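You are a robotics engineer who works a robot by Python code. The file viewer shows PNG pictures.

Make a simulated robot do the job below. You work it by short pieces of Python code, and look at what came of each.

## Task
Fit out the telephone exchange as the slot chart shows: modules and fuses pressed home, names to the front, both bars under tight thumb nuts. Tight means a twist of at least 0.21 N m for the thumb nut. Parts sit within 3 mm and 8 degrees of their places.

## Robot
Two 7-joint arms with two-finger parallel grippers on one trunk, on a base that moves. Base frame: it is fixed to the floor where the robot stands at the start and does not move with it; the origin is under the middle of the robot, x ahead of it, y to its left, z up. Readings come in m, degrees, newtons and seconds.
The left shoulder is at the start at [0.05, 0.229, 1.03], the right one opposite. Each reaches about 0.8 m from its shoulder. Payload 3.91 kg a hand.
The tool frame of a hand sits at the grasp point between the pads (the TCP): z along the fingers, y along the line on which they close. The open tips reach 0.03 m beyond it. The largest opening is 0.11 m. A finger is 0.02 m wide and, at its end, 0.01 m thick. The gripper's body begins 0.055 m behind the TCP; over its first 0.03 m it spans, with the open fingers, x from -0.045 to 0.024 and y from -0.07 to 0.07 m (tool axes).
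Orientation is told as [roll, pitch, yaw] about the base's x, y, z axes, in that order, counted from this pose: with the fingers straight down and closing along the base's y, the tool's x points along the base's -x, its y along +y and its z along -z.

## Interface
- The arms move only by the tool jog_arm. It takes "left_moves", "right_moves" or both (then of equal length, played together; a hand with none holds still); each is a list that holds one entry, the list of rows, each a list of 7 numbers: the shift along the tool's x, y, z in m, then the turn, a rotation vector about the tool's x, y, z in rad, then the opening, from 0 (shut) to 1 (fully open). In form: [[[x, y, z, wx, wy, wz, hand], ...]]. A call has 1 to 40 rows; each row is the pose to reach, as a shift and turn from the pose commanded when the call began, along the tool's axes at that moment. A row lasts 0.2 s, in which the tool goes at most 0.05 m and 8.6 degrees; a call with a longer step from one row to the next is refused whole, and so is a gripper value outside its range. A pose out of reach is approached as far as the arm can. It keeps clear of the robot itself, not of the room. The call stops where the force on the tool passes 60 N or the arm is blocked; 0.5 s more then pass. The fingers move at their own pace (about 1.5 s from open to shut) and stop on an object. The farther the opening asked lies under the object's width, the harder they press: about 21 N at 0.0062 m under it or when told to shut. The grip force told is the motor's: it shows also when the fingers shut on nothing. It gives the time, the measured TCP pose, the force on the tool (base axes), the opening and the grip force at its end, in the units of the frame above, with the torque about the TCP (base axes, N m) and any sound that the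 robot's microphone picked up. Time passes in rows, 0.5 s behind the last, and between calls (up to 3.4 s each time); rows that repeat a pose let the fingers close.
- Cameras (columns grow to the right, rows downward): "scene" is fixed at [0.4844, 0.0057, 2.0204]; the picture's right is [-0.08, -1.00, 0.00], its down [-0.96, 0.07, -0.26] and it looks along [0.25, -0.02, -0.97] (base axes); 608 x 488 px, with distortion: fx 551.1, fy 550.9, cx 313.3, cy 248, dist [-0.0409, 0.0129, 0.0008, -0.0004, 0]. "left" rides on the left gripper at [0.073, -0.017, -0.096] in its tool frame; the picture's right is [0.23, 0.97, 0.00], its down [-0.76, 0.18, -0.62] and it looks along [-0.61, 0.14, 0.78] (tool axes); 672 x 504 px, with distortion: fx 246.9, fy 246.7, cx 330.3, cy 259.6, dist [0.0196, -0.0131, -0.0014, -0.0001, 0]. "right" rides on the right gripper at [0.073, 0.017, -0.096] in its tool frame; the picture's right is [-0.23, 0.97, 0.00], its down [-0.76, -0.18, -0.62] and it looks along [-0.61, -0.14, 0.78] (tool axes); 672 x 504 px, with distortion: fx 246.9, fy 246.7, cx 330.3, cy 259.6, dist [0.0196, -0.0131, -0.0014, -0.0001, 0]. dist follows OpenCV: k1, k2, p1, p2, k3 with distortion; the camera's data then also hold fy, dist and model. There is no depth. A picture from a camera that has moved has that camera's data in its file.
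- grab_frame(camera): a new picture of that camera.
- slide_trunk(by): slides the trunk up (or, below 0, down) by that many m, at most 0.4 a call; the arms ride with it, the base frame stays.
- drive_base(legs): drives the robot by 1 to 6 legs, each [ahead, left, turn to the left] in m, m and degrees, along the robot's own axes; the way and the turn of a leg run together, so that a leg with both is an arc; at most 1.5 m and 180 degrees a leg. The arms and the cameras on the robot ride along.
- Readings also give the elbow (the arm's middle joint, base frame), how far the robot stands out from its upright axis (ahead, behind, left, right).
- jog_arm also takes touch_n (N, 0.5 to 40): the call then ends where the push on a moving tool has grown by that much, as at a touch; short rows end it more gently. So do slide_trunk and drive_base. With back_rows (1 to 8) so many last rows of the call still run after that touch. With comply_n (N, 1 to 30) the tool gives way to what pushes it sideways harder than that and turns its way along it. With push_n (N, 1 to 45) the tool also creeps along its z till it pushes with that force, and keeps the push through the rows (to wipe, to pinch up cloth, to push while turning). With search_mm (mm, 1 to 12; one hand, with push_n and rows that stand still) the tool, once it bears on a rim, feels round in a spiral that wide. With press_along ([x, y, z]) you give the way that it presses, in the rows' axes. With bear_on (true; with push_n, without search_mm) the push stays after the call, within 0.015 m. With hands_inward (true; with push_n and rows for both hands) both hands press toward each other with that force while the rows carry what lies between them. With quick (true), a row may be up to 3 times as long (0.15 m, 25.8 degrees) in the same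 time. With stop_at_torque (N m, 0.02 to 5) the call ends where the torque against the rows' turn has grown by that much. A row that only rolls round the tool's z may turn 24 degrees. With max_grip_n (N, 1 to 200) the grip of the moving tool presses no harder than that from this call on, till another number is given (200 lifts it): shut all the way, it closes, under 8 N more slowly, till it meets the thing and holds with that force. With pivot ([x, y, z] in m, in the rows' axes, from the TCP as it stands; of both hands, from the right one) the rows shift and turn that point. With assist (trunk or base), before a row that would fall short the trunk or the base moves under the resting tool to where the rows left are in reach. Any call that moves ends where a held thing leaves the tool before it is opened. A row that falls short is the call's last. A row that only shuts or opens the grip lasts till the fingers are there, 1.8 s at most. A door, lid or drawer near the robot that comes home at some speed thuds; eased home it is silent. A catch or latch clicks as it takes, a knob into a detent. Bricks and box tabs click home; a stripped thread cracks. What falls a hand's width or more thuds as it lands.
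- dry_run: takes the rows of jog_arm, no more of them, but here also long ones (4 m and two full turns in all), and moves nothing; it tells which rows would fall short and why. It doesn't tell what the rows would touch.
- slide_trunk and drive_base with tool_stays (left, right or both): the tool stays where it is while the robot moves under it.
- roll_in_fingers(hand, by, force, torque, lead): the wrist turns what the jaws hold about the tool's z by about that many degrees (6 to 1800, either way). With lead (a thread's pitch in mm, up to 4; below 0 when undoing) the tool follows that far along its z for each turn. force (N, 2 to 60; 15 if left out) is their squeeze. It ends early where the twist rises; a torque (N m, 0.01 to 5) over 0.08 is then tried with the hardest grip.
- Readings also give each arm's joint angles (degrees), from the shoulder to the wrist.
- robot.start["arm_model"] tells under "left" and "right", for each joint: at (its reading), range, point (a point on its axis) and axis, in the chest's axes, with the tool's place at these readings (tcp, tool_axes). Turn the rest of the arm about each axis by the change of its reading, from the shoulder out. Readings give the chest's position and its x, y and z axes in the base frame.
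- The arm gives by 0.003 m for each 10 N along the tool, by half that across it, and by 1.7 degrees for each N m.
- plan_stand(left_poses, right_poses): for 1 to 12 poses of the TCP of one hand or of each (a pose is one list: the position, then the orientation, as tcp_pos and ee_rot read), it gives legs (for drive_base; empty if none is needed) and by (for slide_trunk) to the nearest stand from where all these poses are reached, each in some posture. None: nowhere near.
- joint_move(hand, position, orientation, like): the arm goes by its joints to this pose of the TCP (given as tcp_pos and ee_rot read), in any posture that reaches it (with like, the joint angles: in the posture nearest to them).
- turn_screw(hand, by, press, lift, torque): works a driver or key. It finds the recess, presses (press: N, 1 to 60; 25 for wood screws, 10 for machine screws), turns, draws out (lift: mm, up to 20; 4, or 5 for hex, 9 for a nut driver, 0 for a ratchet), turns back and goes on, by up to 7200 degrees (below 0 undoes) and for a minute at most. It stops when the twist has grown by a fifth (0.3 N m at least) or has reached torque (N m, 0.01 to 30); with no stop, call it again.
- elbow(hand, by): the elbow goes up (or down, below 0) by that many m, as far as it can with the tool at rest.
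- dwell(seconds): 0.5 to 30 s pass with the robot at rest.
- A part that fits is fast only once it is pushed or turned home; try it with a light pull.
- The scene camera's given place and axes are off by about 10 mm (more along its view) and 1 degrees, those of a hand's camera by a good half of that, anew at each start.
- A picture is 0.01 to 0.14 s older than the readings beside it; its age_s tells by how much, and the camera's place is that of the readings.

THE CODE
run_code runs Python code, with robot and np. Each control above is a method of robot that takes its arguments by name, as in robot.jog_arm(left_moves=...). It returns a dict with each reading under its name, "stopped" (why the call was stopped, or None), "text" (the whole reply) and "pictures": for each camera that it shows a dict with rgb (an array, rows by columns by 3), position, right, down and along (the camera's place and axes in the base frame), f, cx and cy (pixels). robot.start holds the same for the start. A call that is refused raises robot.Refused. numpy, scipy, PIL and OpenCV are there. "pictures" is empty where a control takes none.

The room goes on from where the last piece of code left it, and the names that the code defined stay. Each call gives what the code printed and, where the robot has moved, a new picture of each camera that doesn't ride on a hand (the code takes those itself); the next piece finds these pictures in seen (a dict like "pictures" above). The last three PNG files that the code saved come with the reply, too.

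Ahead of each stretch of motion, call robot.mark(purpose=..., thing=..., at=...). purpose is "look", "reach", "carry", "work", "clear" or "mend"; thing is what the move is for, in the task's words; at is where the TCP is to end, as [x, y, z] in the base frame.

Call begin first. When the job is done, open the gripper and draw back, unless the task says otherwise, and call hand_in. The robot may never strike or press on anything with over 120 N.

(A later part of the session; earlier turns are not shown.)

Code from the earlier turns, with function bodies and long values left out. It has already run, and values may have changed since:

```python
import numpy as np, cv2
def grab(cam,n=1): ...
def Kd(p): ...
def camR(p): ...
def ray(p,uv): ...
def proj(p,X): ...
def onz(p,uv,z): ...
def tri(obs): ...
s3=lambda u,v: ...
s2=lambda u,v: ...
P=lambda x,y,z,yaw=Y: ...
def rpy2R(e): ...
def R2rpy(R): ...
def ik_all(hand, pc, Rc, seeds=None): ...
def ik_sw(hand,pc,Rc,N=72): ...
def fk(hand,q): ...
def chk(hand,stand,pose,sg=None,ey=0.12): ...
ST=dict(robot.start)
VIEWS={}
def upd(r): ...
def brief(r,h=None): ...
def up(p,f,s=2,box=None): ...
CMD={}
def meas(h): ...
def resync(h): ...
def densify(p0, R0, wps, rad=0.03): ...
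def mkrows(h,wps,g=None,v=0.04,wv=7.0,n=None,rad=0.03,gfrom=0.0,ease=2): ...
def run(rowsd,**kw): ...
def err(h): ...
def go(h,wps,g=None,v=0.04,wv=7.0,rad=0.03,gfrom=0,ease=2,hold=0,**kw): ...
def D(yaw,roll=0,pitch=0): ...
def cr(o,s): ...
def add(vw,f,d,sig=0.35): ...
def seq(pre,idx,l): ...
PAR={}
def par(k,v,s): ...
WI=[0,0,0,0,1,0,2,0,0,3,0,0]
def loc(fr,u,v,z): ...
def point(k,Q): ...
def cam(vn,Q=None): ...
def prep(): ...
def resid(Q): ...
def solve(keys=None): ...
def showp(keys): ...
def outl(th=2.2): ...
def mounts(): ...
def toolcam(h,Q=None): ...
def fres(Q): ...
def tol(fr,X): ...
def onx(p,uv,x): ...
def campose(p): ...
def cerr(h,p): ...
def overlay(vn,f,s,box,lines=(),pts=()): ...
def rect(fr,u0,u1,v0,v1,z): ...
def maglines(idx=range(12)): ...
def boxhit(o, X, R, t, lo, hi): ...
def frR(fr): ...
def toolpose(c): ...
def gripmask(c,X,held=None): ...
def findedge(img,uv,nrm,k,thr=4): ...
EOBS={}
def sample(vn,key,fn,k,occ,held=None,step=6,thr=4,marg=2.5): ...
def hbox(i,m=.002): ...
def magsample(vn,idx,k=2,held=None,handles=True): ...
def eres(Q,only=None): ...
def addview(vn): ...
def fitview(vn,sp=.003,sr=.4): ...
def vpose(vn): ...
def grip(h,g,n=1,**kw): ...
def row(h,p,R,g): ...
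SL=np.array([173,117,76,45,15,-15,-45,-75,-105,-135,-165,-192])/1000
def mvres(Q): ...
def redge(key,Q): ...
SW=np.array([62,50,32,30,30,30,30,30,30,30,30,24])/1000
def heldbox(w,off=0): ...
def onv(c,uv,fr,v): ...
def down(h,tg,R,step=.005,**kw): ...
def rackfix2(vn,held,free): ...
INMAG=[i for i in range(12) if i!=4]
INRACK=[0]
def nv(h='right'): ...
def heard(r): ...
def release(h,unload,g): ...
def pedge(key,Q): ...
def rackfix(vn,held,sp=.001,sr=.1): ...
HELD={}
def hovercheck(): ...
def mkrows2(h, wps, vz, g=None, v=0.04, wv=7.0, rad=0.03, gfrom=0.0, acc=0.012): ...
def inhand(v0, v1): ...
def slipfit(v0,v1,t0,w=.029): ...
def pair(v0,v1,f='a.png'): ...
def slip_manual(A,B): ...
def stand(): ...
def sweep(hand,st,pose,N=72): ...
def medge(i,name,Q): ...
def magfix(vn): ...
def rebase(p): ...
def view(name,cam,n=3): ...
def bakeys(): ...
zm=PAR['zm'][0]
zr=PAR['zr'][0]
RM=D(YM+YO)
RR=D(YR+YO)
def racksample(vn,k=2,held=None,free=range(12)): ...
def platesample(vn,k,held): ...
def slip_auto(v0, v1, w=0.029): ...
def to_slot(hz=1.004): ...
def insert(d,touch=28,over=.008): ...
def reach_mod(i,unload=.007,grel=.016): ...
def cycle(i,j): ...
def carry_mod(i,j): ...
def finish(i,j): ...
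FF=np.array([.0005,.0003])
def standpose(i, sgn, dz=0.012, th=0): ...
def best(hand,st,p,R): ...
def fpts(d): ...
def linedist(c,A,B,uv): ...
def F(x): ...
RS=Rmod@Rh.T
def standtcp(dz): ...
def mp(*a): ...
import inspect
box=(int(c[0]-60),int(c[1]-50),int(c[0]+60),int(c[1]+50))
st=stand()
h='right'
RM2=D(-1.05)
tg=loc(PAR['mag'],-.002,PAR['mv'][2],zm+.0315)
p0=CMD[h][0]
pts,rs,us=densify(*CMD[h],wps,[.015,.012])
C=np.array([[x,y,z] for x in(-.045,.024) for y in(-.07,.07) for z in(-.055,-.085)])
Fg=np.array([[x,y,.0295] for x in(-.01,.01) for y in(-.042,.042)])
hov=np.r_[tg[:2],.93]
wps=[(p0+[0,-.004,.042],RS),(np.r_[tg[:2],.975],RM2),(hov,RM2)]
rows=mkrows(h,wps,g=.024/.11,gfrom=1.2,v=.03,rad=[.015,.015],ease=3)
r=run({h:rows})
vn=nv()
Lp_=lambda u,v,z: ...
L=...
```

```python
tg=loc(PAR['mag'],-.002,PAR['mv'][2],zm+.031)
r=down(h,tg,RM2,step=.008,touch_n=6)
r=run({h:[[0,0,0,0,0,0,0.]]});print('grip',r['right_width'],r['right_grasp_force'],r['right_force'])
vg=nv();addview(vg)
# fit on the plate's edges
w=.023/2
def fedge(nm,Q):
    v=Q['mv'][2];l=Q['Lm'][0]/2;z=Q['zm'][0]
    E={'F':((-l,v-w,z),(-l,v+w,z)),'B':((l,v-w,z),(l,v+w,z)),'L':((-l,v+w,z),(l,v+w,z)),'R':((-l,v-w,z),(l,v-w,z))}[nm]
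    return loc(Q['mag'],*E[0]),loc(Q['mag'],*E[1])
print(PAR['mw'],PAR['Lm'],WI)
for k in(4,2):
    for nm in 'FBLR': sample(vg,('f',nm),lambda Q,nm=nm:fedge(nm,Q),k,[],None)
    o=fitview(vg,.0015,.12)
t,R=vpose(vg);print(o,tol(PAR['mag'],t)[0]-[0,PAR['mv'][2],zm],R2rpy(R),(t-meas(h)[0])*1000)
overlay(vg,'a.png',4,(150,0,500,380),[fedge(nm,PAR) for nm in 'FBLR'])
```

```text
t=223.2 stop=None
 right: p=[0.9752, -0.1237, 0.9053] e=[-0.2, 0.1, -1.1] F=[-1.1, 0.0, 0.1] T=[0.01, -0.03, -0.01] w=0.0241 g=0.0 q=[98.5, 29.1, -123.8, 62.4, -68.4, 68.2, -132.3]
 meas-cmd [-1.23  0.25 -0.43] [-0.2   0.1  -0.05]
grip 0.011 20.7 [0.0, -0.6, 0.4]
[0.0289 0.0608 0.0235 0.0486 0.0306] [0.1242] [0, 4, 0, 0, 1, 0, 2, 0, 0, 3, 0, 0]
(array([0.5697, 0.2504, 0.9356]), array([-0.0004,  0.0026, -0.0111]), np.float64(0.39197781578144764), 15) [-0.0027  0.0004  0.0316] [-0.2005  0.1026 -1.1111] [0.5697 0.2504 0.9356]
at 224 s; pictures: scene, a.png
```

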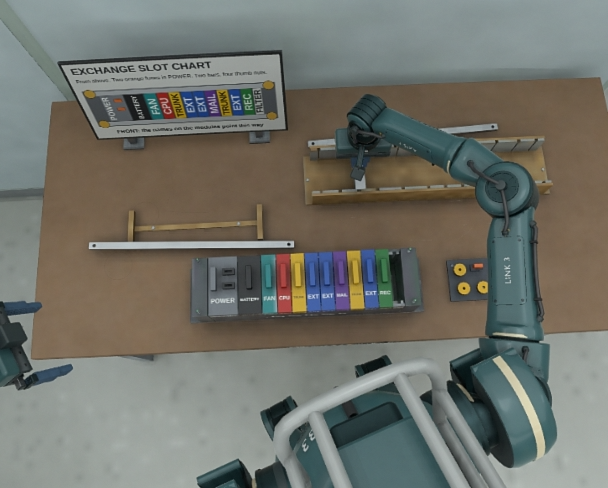

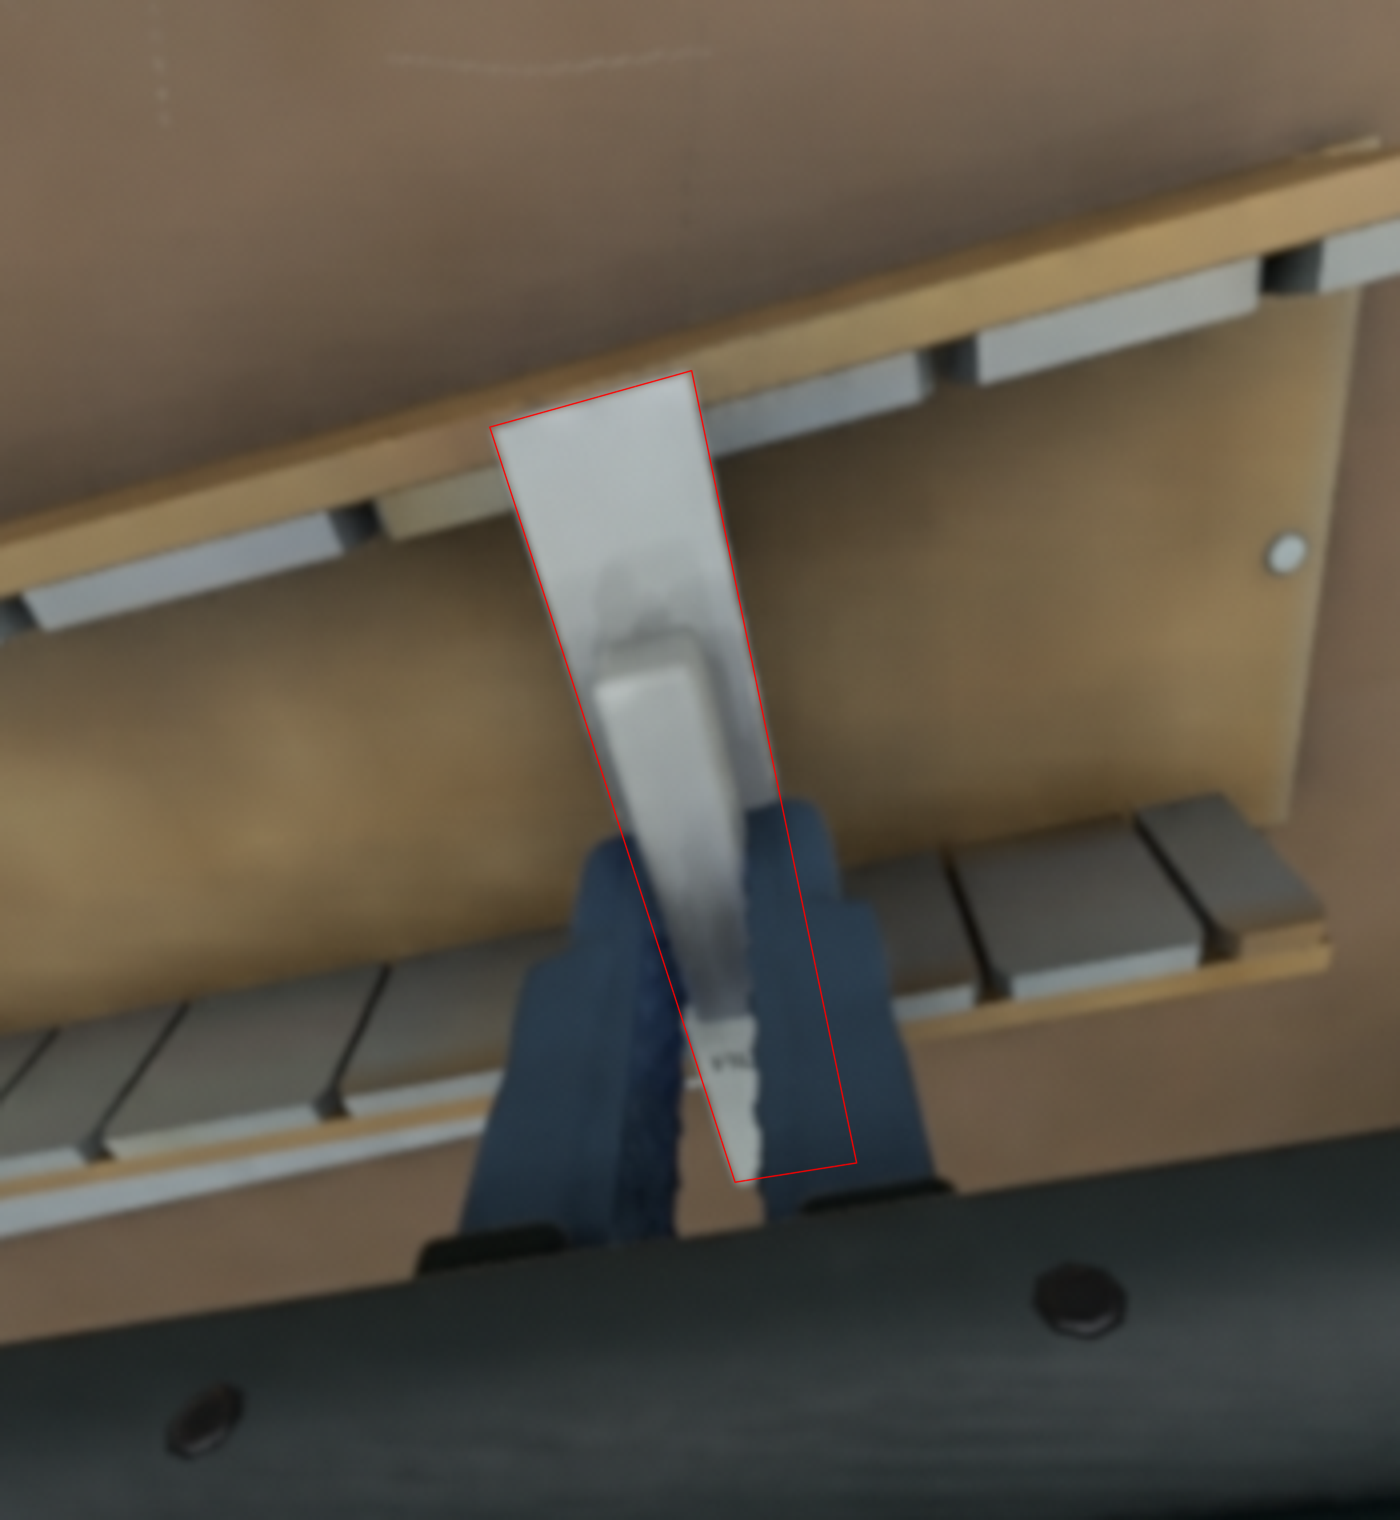

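```python
t[2]=ST['right_tcp_pos'][2]+.0003
Xb=loc(PAR['mag'],0,PAR['mv'][2],zm-.083);b=R.T@(Xb-t);Xt=R.T@(loc(PAR['mag'],0,PAR['mv'][2],zm)-t);print(b*1000,Xt*1000)
b[1]=0;Xt[1]=0;HELD.update(b=b,t=Xt,i=6,j=11,vg=vg)
over=loc(PAR['rack'],FF[0],SL[11]+FF[1],0)-RR@b;over[2]=1.005
robot.mark(purpose='carry',thing='FILTER module',at=[float(over[0]),float(over[1]),.912])
r=down(h,CMD[h][0]+[0,0,.055],CMD[h][1],touch_n=10);assert not r['stopped']
v1=nv();s=slip_auto(vg,v1);print('slip',s)
assert s[0]<1 and s[1]>.85
p0=CMD[h][0]
a=np.r_[p0[:2],1.04];c=np.r_[over[:2],1.04]
wps=[(a,D(-15)),((a+c)/2,D(-96)),(c,RR),(over,RR)]
rows=mkrows2(h,wps,lambda p,u:1,v=.017,wv=7.5,rad=[.04,.03,.025],acc=.004)
print(len(rows));tx=robot.dry_run(right_moves=[rows[:40]])['text'];print(tx)
assert tx.startswith('every row') and len(rows)<=40
r=run({h:rows});brief(r,h);heard(r)
INMAG.clear()
d,vn=hovercheck();print(slip_auto(vg,vn));pair(vg,vn,'b.png');up(VIEWS[vn],'a.png',3,(20,0,660,400))
```

```text
[ -2.8676   0.0167 113.9613] [-2.719  -0.2737 30.9619]
t=226.9 stop=None
 right: p=[0.9769, -0.1231, 0.9615] e=[-0.2, 0.1, -1.1] F=[0.6, 0.1, -1.0] T=[-0.02, -0.02, 0.0] w=0.011 g=21.0 q=[103.9, 30.3, -122.0, 63.9, -67.6, 74.1, -132.1]
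 meas-cmd [0.47 0.85 0.77] [-0.2   0.1  -0.05]
slip (np.float64(0.7), np.float64(0.986), array([0., 0.]))
33
every row is in reach
t=234.0 stop=None
 right: p=[0.7152, -0.1788, 1.0033] e=[0.1, -0.1, 179.0] F=[0.0, 0.6, -0.9] T=[0.0, 0.0, -0.01] w=0.011 g=20.8 q=[126.2, 58.0, -125.3, 134.1, -79.0, 75.1, 89.8]
R75 card bottom off [ 2.1197 -1.185  12.5531] by reading [-0.6325  0.9569 11.3982] [  0.0801  -0.1039 178.9618] (np.float64(1.810623121658377), 38) true-cmd [ 1.8026 -1.3589 -0.5453]
(np.float64(-0.5), np.float64(0.975), array([0., 0.]))
at 234 s; pictures: scene, b.png, a.png
```

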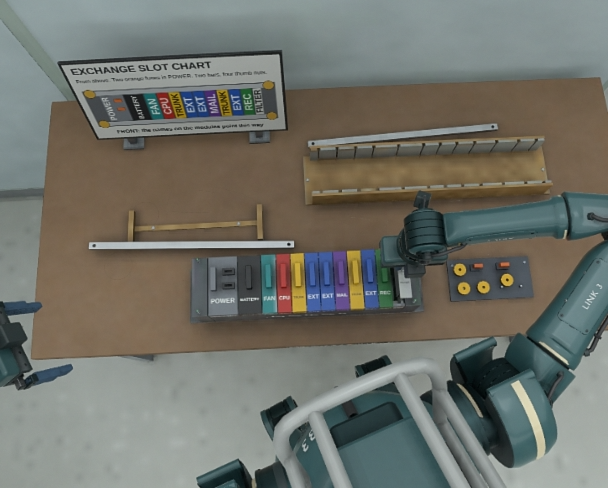

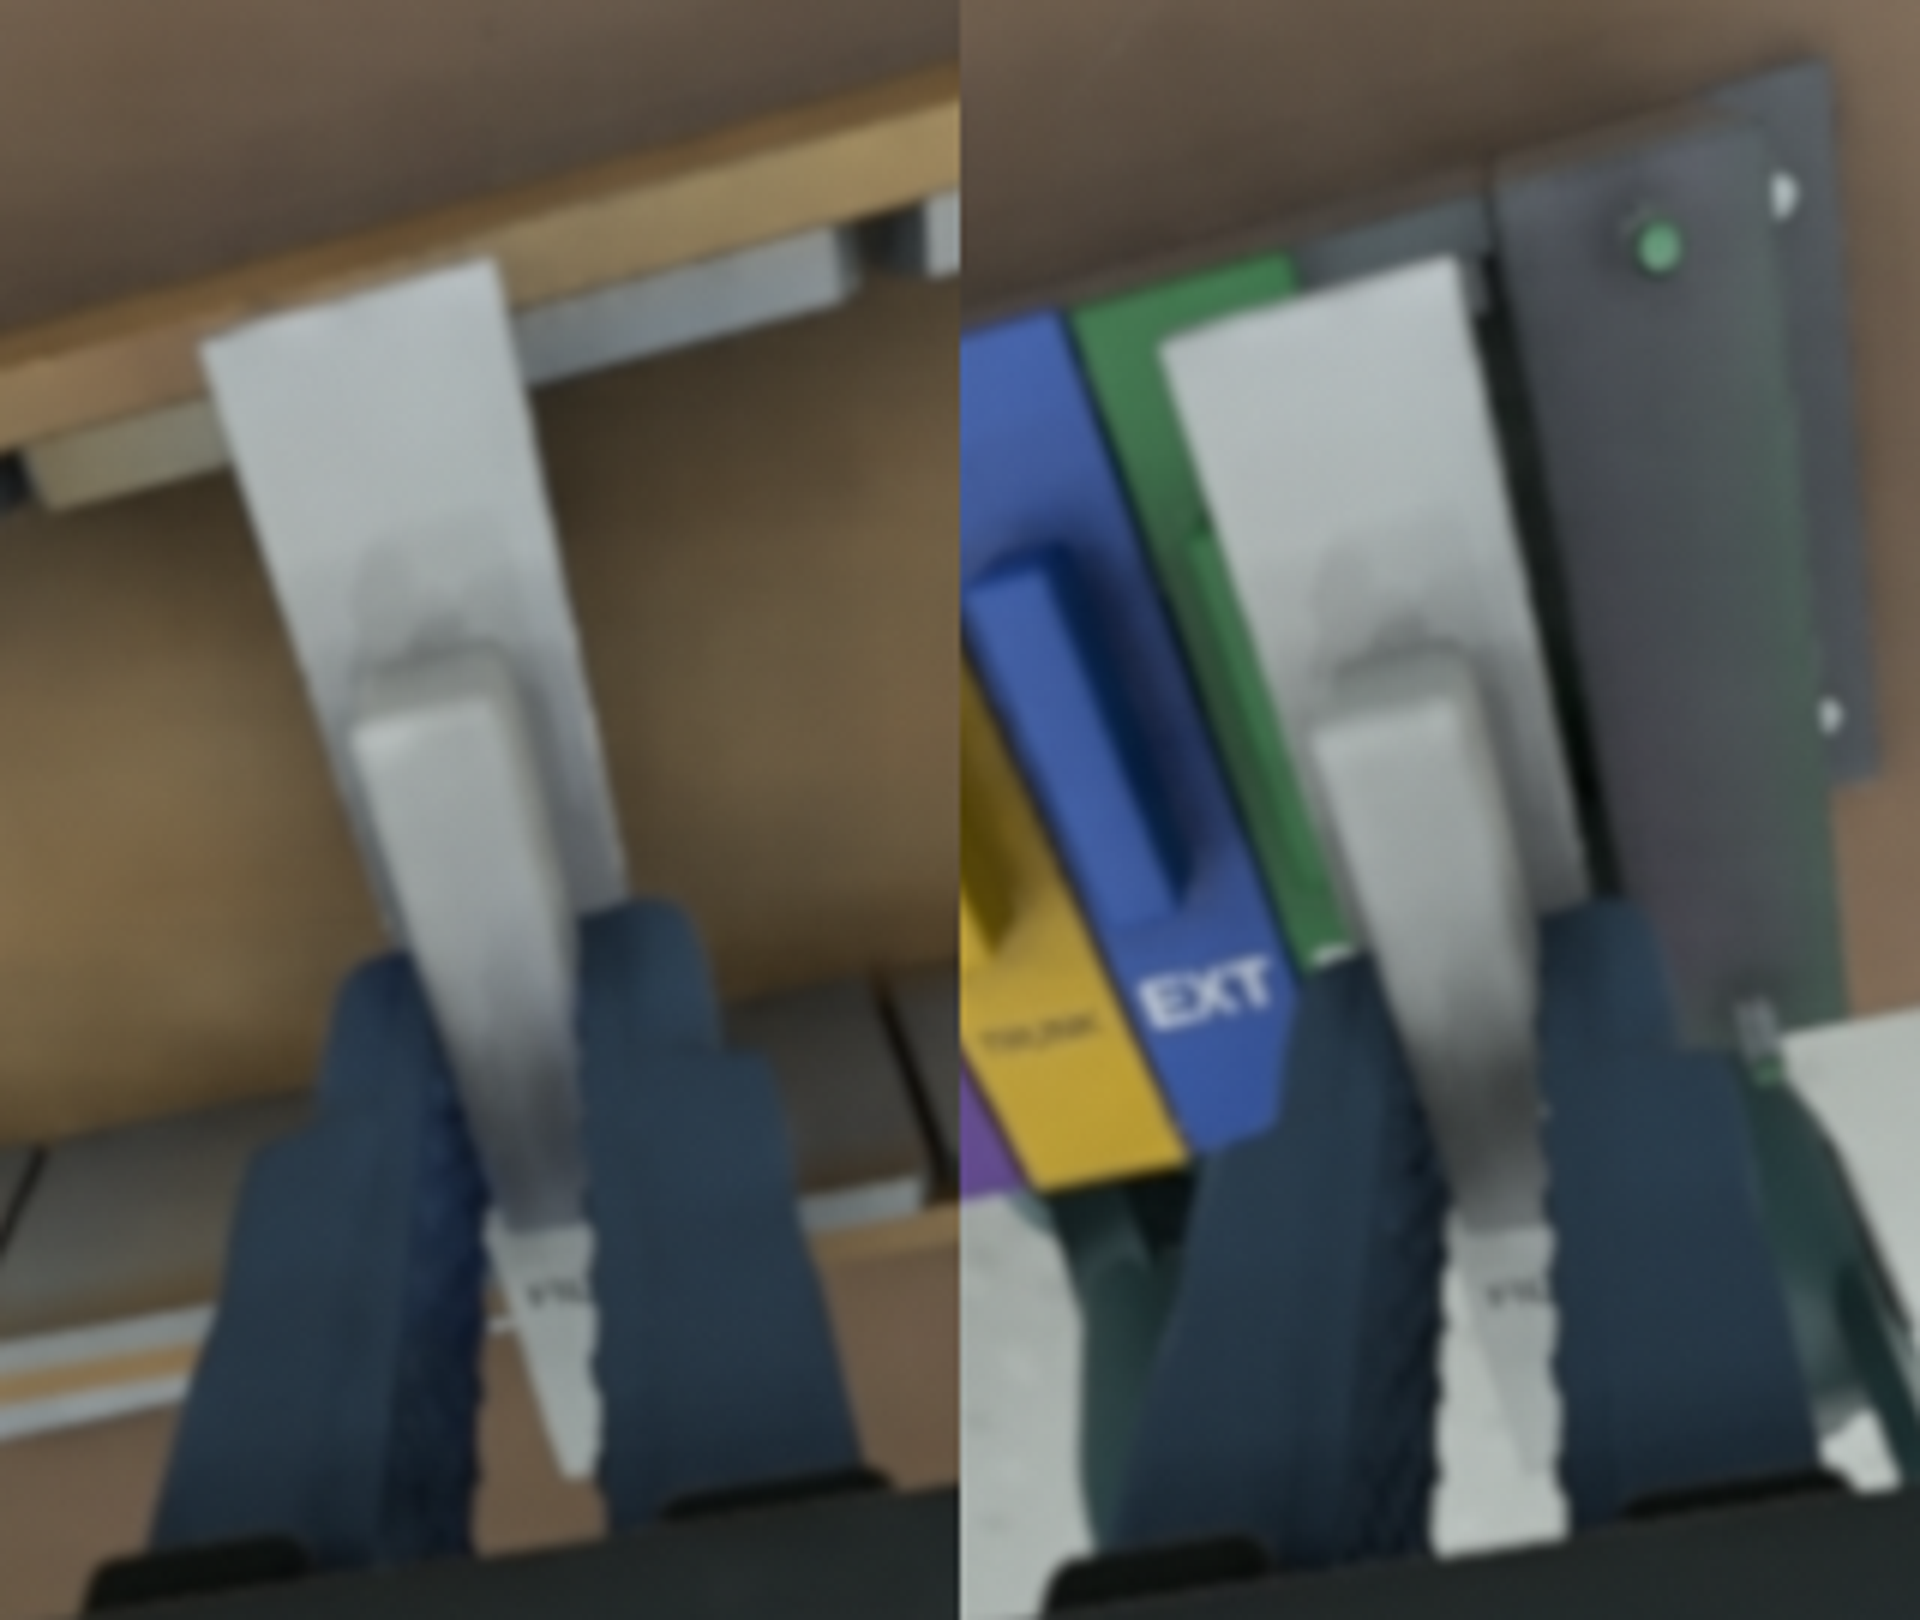

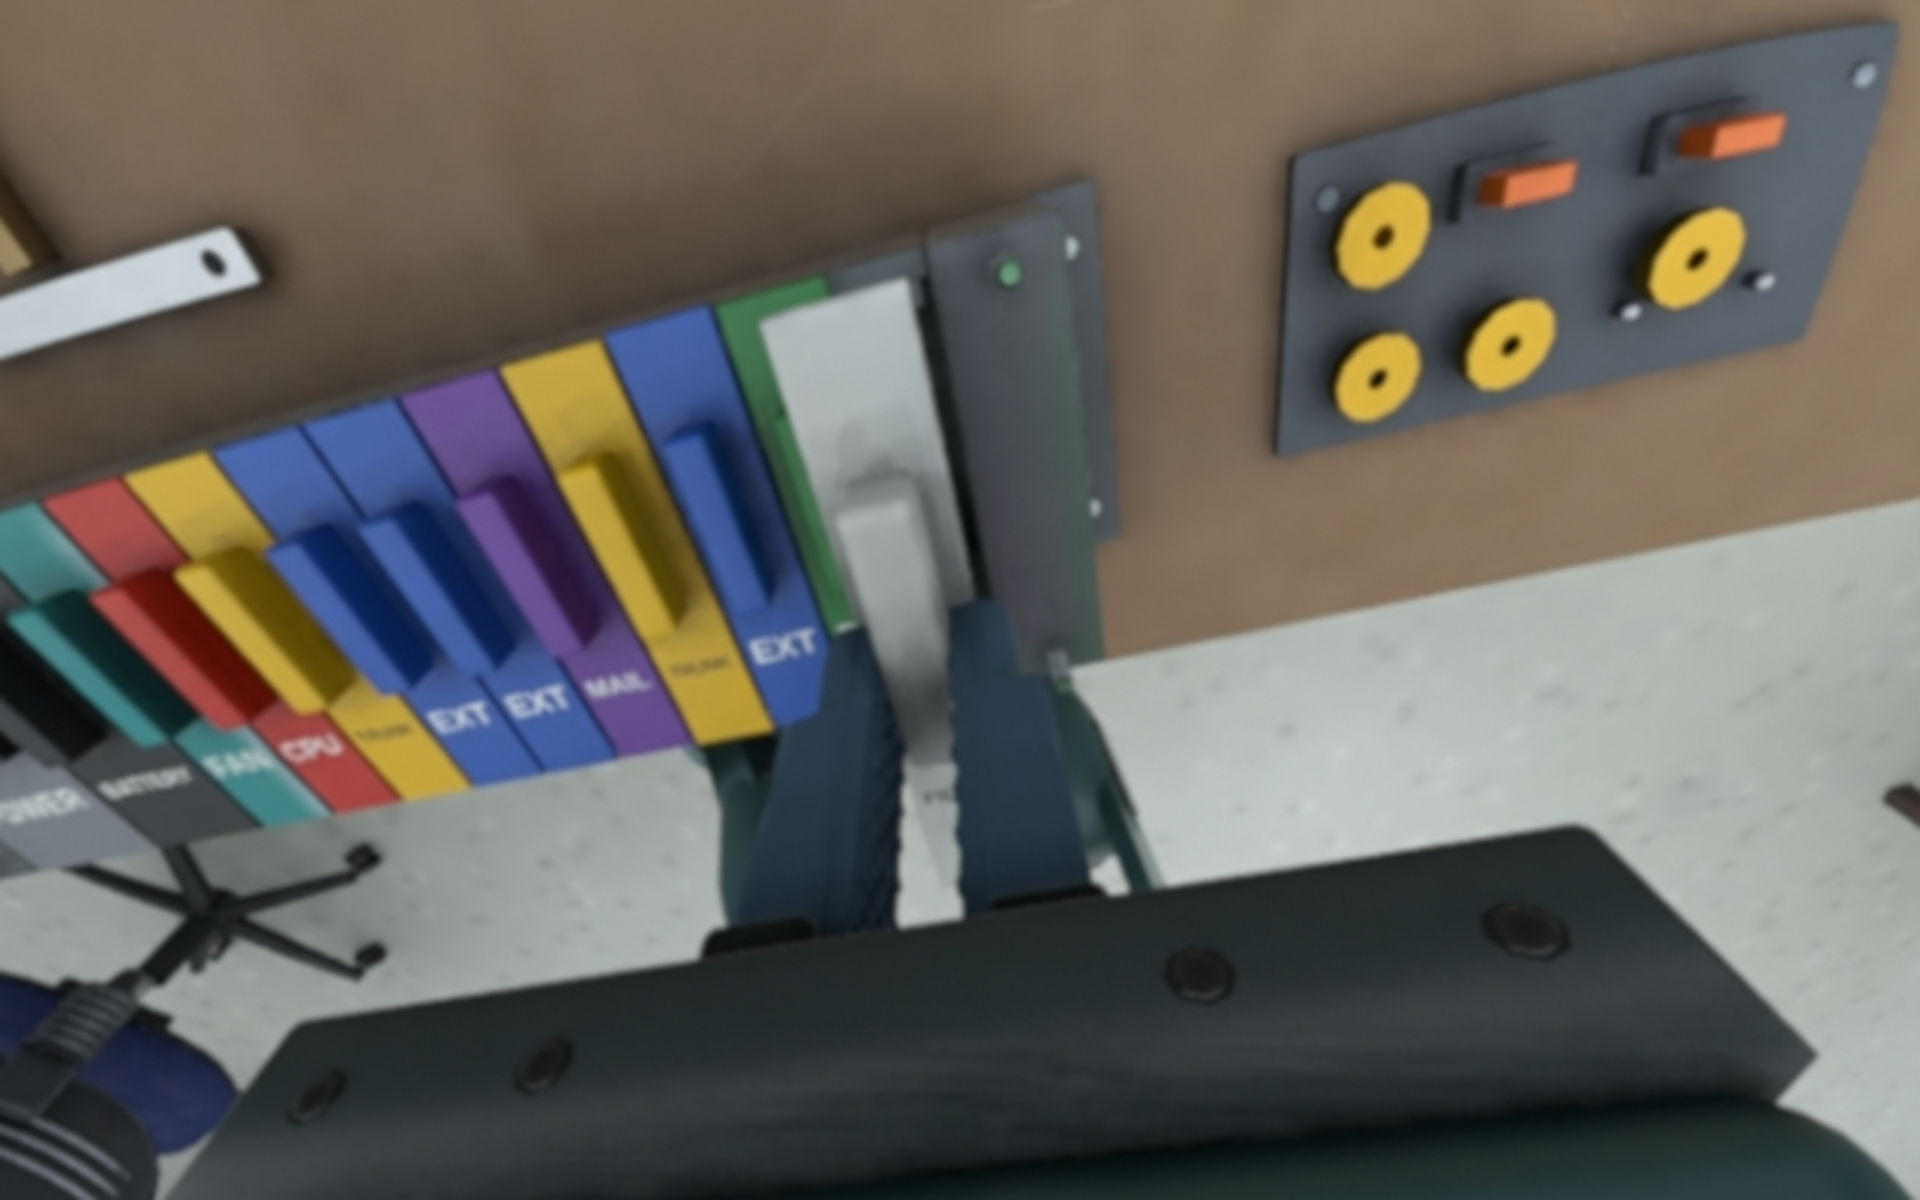

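```python
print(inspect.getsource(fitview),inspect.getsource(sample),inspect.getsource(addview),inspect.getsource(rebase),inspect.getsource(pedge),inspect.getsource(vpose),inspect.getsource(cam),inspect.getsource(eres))
L=[pedge((nm,j),PAR) for j in range(2,11) for nm in('pF','pB')]+[pedge(('pR',j,0.),PAR) for j in range(2,11)]
overlay(vn,'a.png',4,(20,30,480,330),L,[point(k,PAR) for k in('stFR','stBR')])
print(ST['chest'] if 'chest' in ST else [ (k,ST[k]) for k in ST if 'chest' in k or 'base' in k])
```

```text
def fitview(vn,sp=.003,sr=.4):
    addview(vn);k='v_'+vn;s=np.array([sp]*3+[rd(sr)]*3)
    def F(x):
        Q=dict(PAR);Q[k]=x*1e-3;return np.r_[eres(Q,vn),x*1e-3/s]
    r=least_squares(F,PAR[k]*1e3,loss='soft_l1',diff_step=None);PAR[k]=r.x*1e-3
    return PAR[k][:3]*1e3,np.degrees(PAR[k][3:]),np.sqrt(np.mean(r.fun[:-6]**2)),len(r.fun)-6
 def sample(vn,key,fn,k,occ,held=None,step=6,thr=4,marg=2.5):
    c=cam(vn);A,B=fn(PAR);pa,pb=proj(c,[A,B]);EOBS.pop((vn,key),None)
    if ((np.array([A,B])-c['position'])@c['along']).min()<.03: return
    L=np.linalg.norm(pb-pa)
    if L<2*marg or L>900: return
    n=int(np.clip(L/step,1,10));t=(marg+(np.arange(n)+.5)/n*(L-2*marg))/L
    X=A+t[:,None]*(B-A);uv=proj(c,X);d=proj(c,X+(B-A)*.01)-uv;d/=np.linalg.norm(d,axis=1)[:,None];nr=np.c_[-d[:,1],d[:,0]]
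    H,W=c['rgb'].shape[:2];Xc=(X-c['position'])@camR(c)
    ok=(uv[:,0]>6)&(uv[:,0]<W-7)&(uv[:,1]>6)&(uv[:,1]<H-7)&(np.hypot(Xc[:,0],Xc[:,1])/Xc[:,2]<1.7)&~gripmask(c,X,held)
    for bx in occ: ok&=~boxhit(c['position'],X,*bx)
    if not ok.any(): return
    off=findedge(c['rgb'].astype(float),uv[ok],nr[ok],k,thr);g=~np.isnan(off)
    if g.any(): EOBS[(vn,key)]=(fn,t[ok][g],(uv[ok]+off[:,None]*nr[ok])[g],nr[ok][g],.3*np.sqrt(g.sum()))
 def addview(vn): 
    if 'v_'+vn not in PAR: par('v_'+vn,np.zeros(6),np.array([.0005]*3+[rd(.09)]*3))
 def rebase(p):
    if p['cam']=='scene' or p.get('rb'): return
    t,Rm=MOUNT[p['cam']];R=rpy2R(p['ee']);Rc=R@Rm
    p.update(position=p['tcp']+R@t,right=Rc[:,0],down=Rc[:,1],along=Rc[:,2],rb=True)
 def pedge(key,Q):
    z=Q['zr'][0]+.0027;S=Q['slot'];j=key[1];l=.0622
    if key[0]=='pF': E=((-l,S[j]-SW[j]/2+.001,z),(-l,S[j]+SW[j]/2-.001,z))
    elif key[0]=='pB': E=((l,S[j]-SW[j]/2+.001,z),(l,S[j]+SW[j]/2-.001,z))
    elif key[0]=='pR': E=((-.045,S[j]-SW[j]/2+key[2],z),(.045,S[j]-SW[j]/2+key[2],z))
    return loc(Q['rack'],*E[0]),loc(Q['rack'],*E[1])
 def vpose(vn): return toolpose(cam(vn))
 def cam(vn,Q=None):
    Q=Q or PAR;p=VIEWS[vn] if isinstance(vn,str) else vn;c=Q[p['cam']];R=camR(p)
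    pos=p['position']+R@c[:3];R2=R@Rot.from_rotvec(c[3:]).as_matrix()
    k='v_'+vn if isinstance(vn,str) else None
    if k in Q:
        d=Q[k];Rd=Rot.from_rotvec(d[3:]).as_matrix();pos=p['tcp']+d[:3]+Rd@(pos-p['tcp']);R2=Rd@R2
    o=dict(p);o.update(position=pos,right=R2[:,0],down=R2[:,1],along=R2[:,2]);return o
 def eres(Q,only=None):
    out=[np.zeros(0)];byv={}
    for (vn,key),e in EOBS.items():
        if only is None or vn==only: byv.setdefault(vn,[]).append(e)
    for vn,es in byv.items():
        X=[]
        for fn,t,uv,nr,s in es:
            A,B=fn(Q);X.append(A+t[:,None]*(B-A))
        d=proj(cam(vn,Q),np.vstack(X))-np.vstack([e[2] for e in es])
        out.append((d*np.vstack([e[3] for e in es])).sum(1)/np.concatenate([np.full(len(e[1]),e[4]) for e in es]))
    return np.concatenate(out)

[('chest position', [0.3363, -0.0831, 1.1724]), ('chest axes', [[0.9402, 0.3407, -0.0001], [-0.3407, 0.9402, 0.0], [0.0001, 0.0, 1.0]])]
at 234 s; pictures: a.png
```

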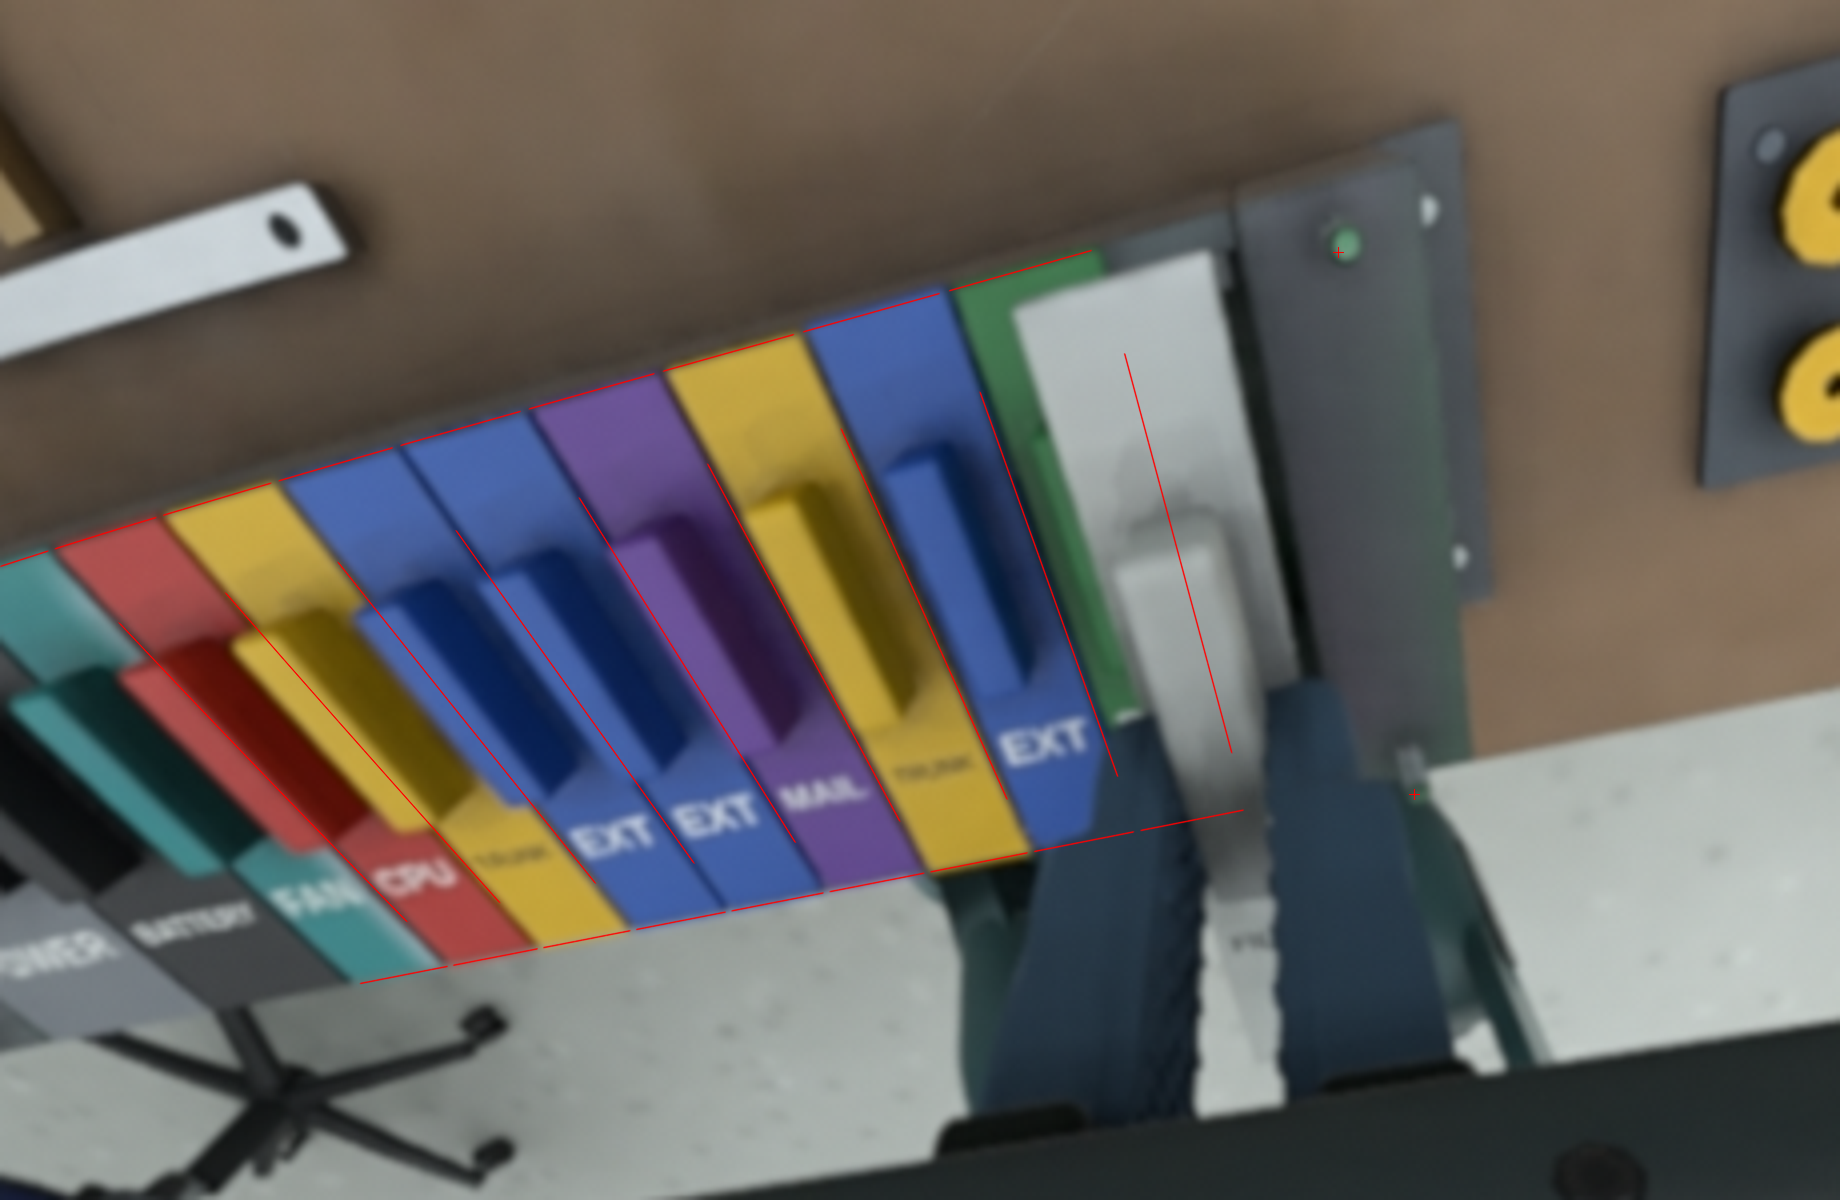

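```python
for key in [k for k in EOBS if k[0]==vn]:
    e=EOBS[key];A,B=e[0](PAR);X=A+e[1][:,None]*(B-A);print(key[1],np.round(((proj(cam(vn),X)-e[2])*e[3]).sum(1),1))
PAR['v_'+vn]=np.zeros(6)
overlay(vn,'a.png',4,(20,30,480,330),L,[point(k,PAR) for k in('stFR','stBR')])
print(VIEWS[vn]['tcp'],VIEWS[vn]['ee'],VIEWS[vn].get('age_s'))
```

```text
('pR', 2, 0.0) [1.5 1.2]
('pF', 2) [-0.3]
('pB', 2) [-0.4]
('pR', 3, 0.0) [-0.3 -0.5]
('pF', 3) [-0.2]
('pB', 3) [0.1]
('pR', 4, 0.0) [-2.   0.8]
('pF', 4) [-0.1]
('pB', 4) [-0.  -0.1]
('pF', 5) [0.]
('pB', 5) [0.6 0.7]
('pR', 6, 0.0) [-2.   1.1]
('pF', 6) [0.2]
('pB', 6) [0.4 0.6]
('pR', 7, 0.0) [-1.2 -1.1]
('pF', 7) [-0.2]
('pB', 7) [0.  0.6]
('pR', 8, 0.0) [0.2 0.2]
('pF', 8) [0.6]
('pB', 8) [-0.  -0.1]
('pR', 9, 0.0) [0.2 0.3 0.3 0.1 0.2]
('pB', 9) [-1.2 -1.1]
[ 0.7152 -0.1788  1.0033] [  0.1  -0.1 179. ] 0.048
at 234 s; pictures: a.png
```

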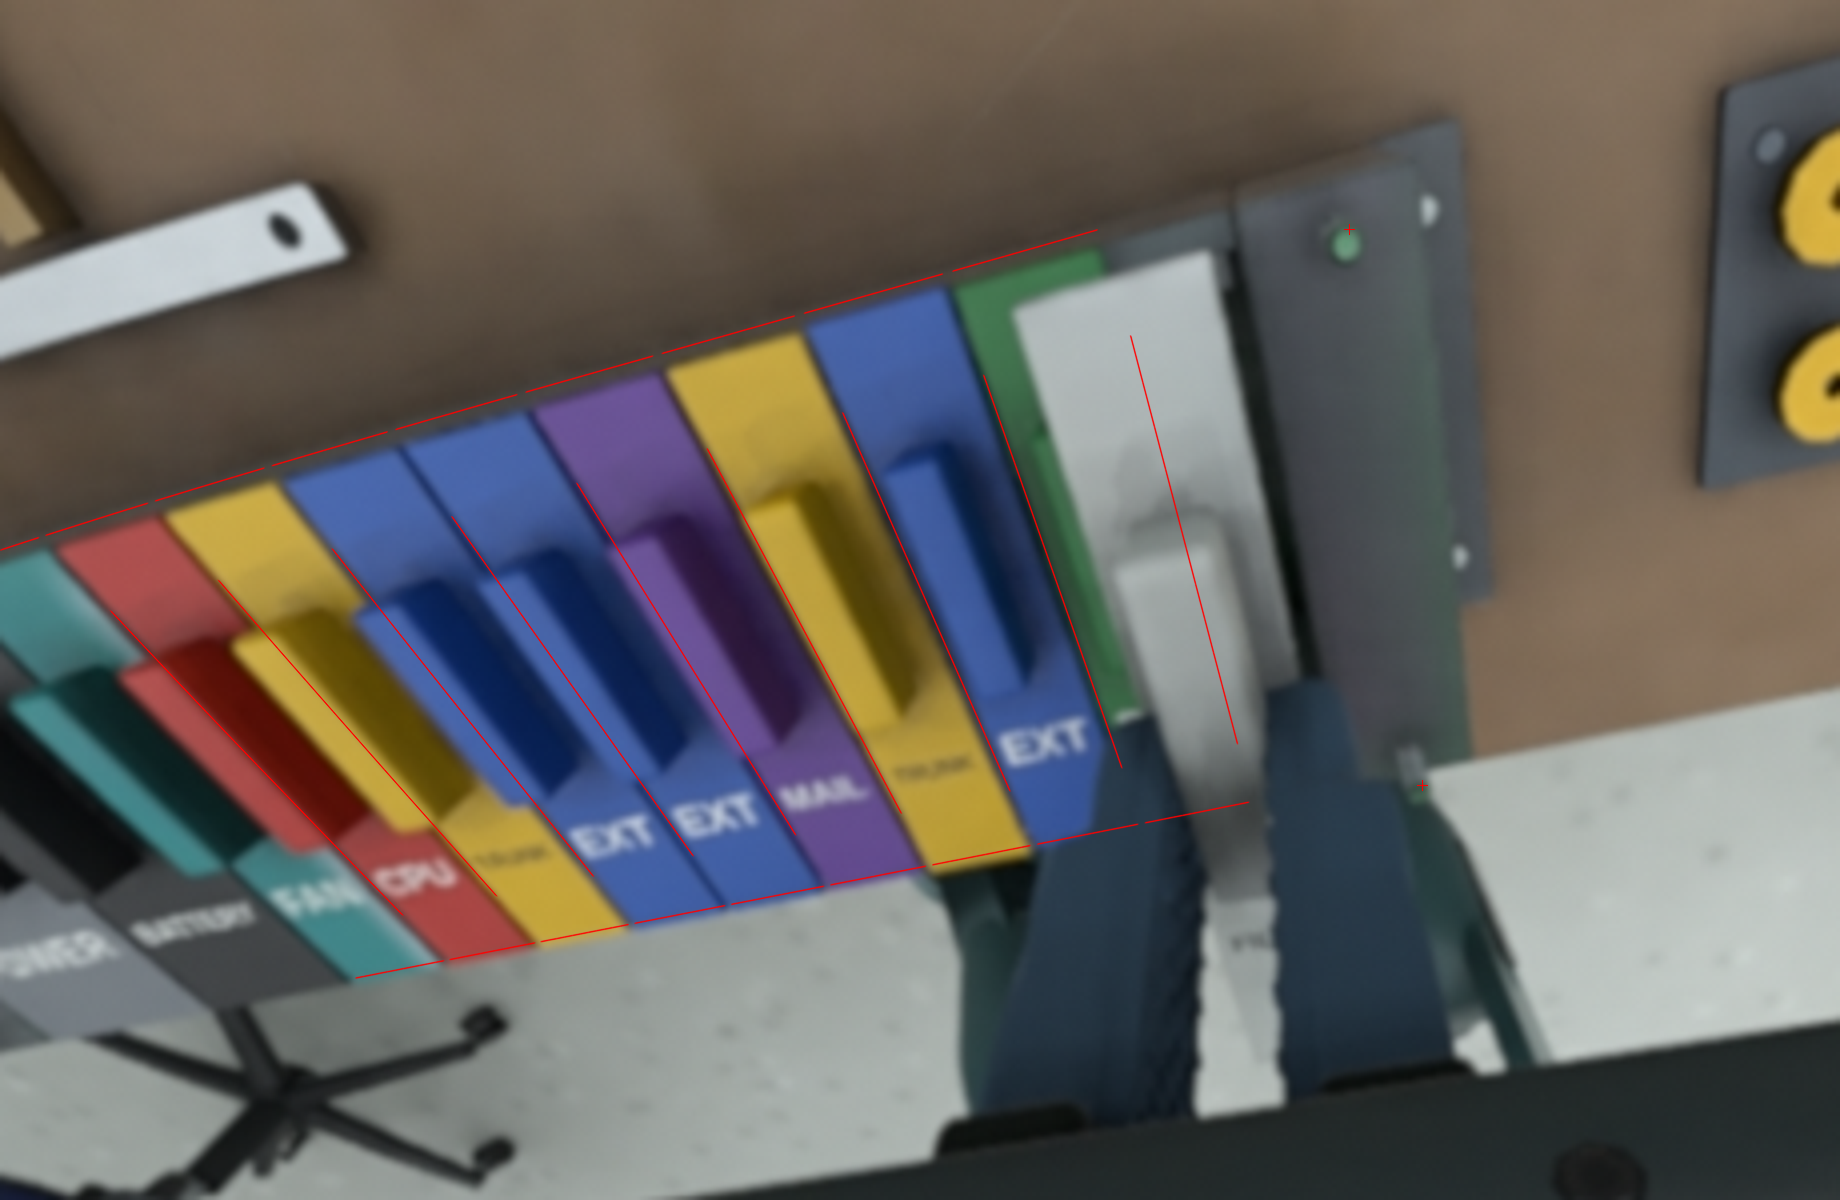

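```python
for k in range(40,76):
    n_='R%d'%k
    if 'v_'+n_ in PAR and n_ in VIEWS: print(n_,VIEWS[n_]['tcp'],np.round(PAR['v_'+n_][:3]*1000,1),np.round(np.degrees(PAR['v_'+n_][3:]),2))
PAR['v_'+vn]=np.array([.0025,-.0015,.001,0,0,0])
for key in [k for k in EOBS if k[0]==vn]: EOBS.pop(key)
occ=[(*frR(PAR['rack']),[-.015,SL[i]-.009+(.018 if i==0 else 0),zr+.003],[.041,SL[i]+.009+(.018 if i==0 else 0),zr+.022]) for i in INRACK]
def pedge2(key,Q):
    z=Q['zr'][0]+.0027;S=Q['slot'];j=key[1];u0,u1=((.044,.06) if key[2] else (-.06,-.045))
    return loc(Q['rack'],u0,S[j]-SW[j]/2,z),loc(Q['rack'],u1,S[j]-SW[j]/2,z)
for k in (3,2):
    for j in range(2,11):
        for nm in('pF','pB'):
            key=(nm,j);sample(vn,key,lambda Q,key=key:pedge(key,Q),k,occ,heldbox(SW[11]),step=8)
        if j not in(5,10):
          for e in(0,1):
            key=('p2',j,e);sample(vn,key,lambda Q,key=key:pedge2(key,Q),k,occ,heldbox(SW[11]),step=5)
    print(fitview(vn,.002,.15))
t,R=vpose(vn);print((tol(PAR['rack'],t+R@HELD['b'])[0]-[0,SL[11],zr])*1000,(t-CMD[h][0])*1000)
overlay(vn,'a.png',4,(20,30,480,330),L,[point(k,PAR) for k in('stFR','stBR')])
```

```text
R40 [ 0.9826 -0.0386  0.9051] [-0.3 -0.  -0.1] [ 0.11  0.07 -0.01]
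R41 [ 0.9825 -0.0389  0.9051] [-0.4  0.8  0.3] [-0.05  0.09 -0.09]
R42 [ 0.7166 -0.0621  1.0014] [ 0.7  0.1 -0.4] [ 0.03 -0.    0.07]
R43 [ 0.7166 -0.0623  0.9188] [ 0.1 -1.2 -1.7] [-0.07  0.02 -0.14]
R44 [ 0.9726 -0.5481  0.9234] [ 0.5 -0.2  0.7] [ 0.06 -0.07  0.01]
R45 [ 0.9726 -0.5485  0.9049] [ 0.1 -0.6  1. ] [ 0.05 -0.03  0.  ]
R46 [ 0.9728 -0.5485  0.9051] [ 0.   0.3 -0.6] [0.04 0.02 0.  ]
R48 [ 0.7153 -0.0909  1.0034] [ 1.  -0.6  0.3] [ 0.04  0.06 -0.17]
R49 [ 0.7141 -0.0918  0.911 ] [ 0.3 -1.8  0.6] [ 0.13 -0.01  0.6 ]
R50 [ 0.9714 -0.504   0.9063] [ 0.7 -0.8  1.4] [ 0.03 -0.01 -0.01]
R51 [ 0.9713 -0.5045  0.9064] [ 0.7 -1.8  1.7] [ 0.04 -0.01 -0.01]
R53 [ 0.713  -0.1246  1.0025] [ 0.5 -0.5  0.1] [-0.03  0.   -0.16]
R54 [ 0.7142 -0.1224  0.9108] [0.4 0.4 1. ] [-0.29 -0.06 -0.36]
R55 [ 0.9806 -0.1662  0.9052] [-0.1 -1.3  0.2] [ 0.04 -0.03 -0.04]
R56 [ 0.9806 -0.1659  0.9054] [ 0.  -0.5  0.4] [0.03 0.05 0.02]
R58 [ 0.7171 -0.1519  1.0045] [ 1.2 -2.4  0.7] [0.05 0.02 0.04]
R59 [ 0.7152 -0.1524  0.9114] [ 0.8 -0.6 -1.1] [ 0.07  0.03 -0.34]
R60 [ 0.9779 -0.3219  0.9069] [0.5 0.  2.6] [ 0.   -0.01 -0.02]
R61 [ 0.9778 -0.3207  0.9068] [-0.2 -0.6  2.1] [-0.   -0.01  0.  ]
R63 [ 0.86   -0.2563  1.0487] [ 0.3 -0.6 -0.1] [-0.03 -0.04  0.08]
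R64 [ 0.7018 -0.2817  0.8701] [ 0.5 -0.8 -0. ] [ 0.01 -0.03  0.  ]
R72 [ 0.9765 -0.1226  0.9298] [0. 0. 0.] [0. 0. 0.]
R73 [ 0.9752 -0.1238  0.9054] [0.6 0.3 0.9] [-0.    0.   -0.01]
R75 [ 0.7152 -0.1788  1.0033] [0. 0. 0.] [0. 0. 0.]
(array([ 2.8635, -1.9147,  1.267 ]), array([-0.1138,  0.0079,  0.017 ]), np.float64(1.3881995557630897), 81)
(array([ 2.8388, -1.8807,  1.3512]), array([-0.1286, -0.0106,  0.0209]), np.float64(1.3994768640119302), 80)
[ 2.265  -1.1295 12.7495] [ 1.9205 -1.0074 -0.3488]
at 234 s; pictures: a.png
```

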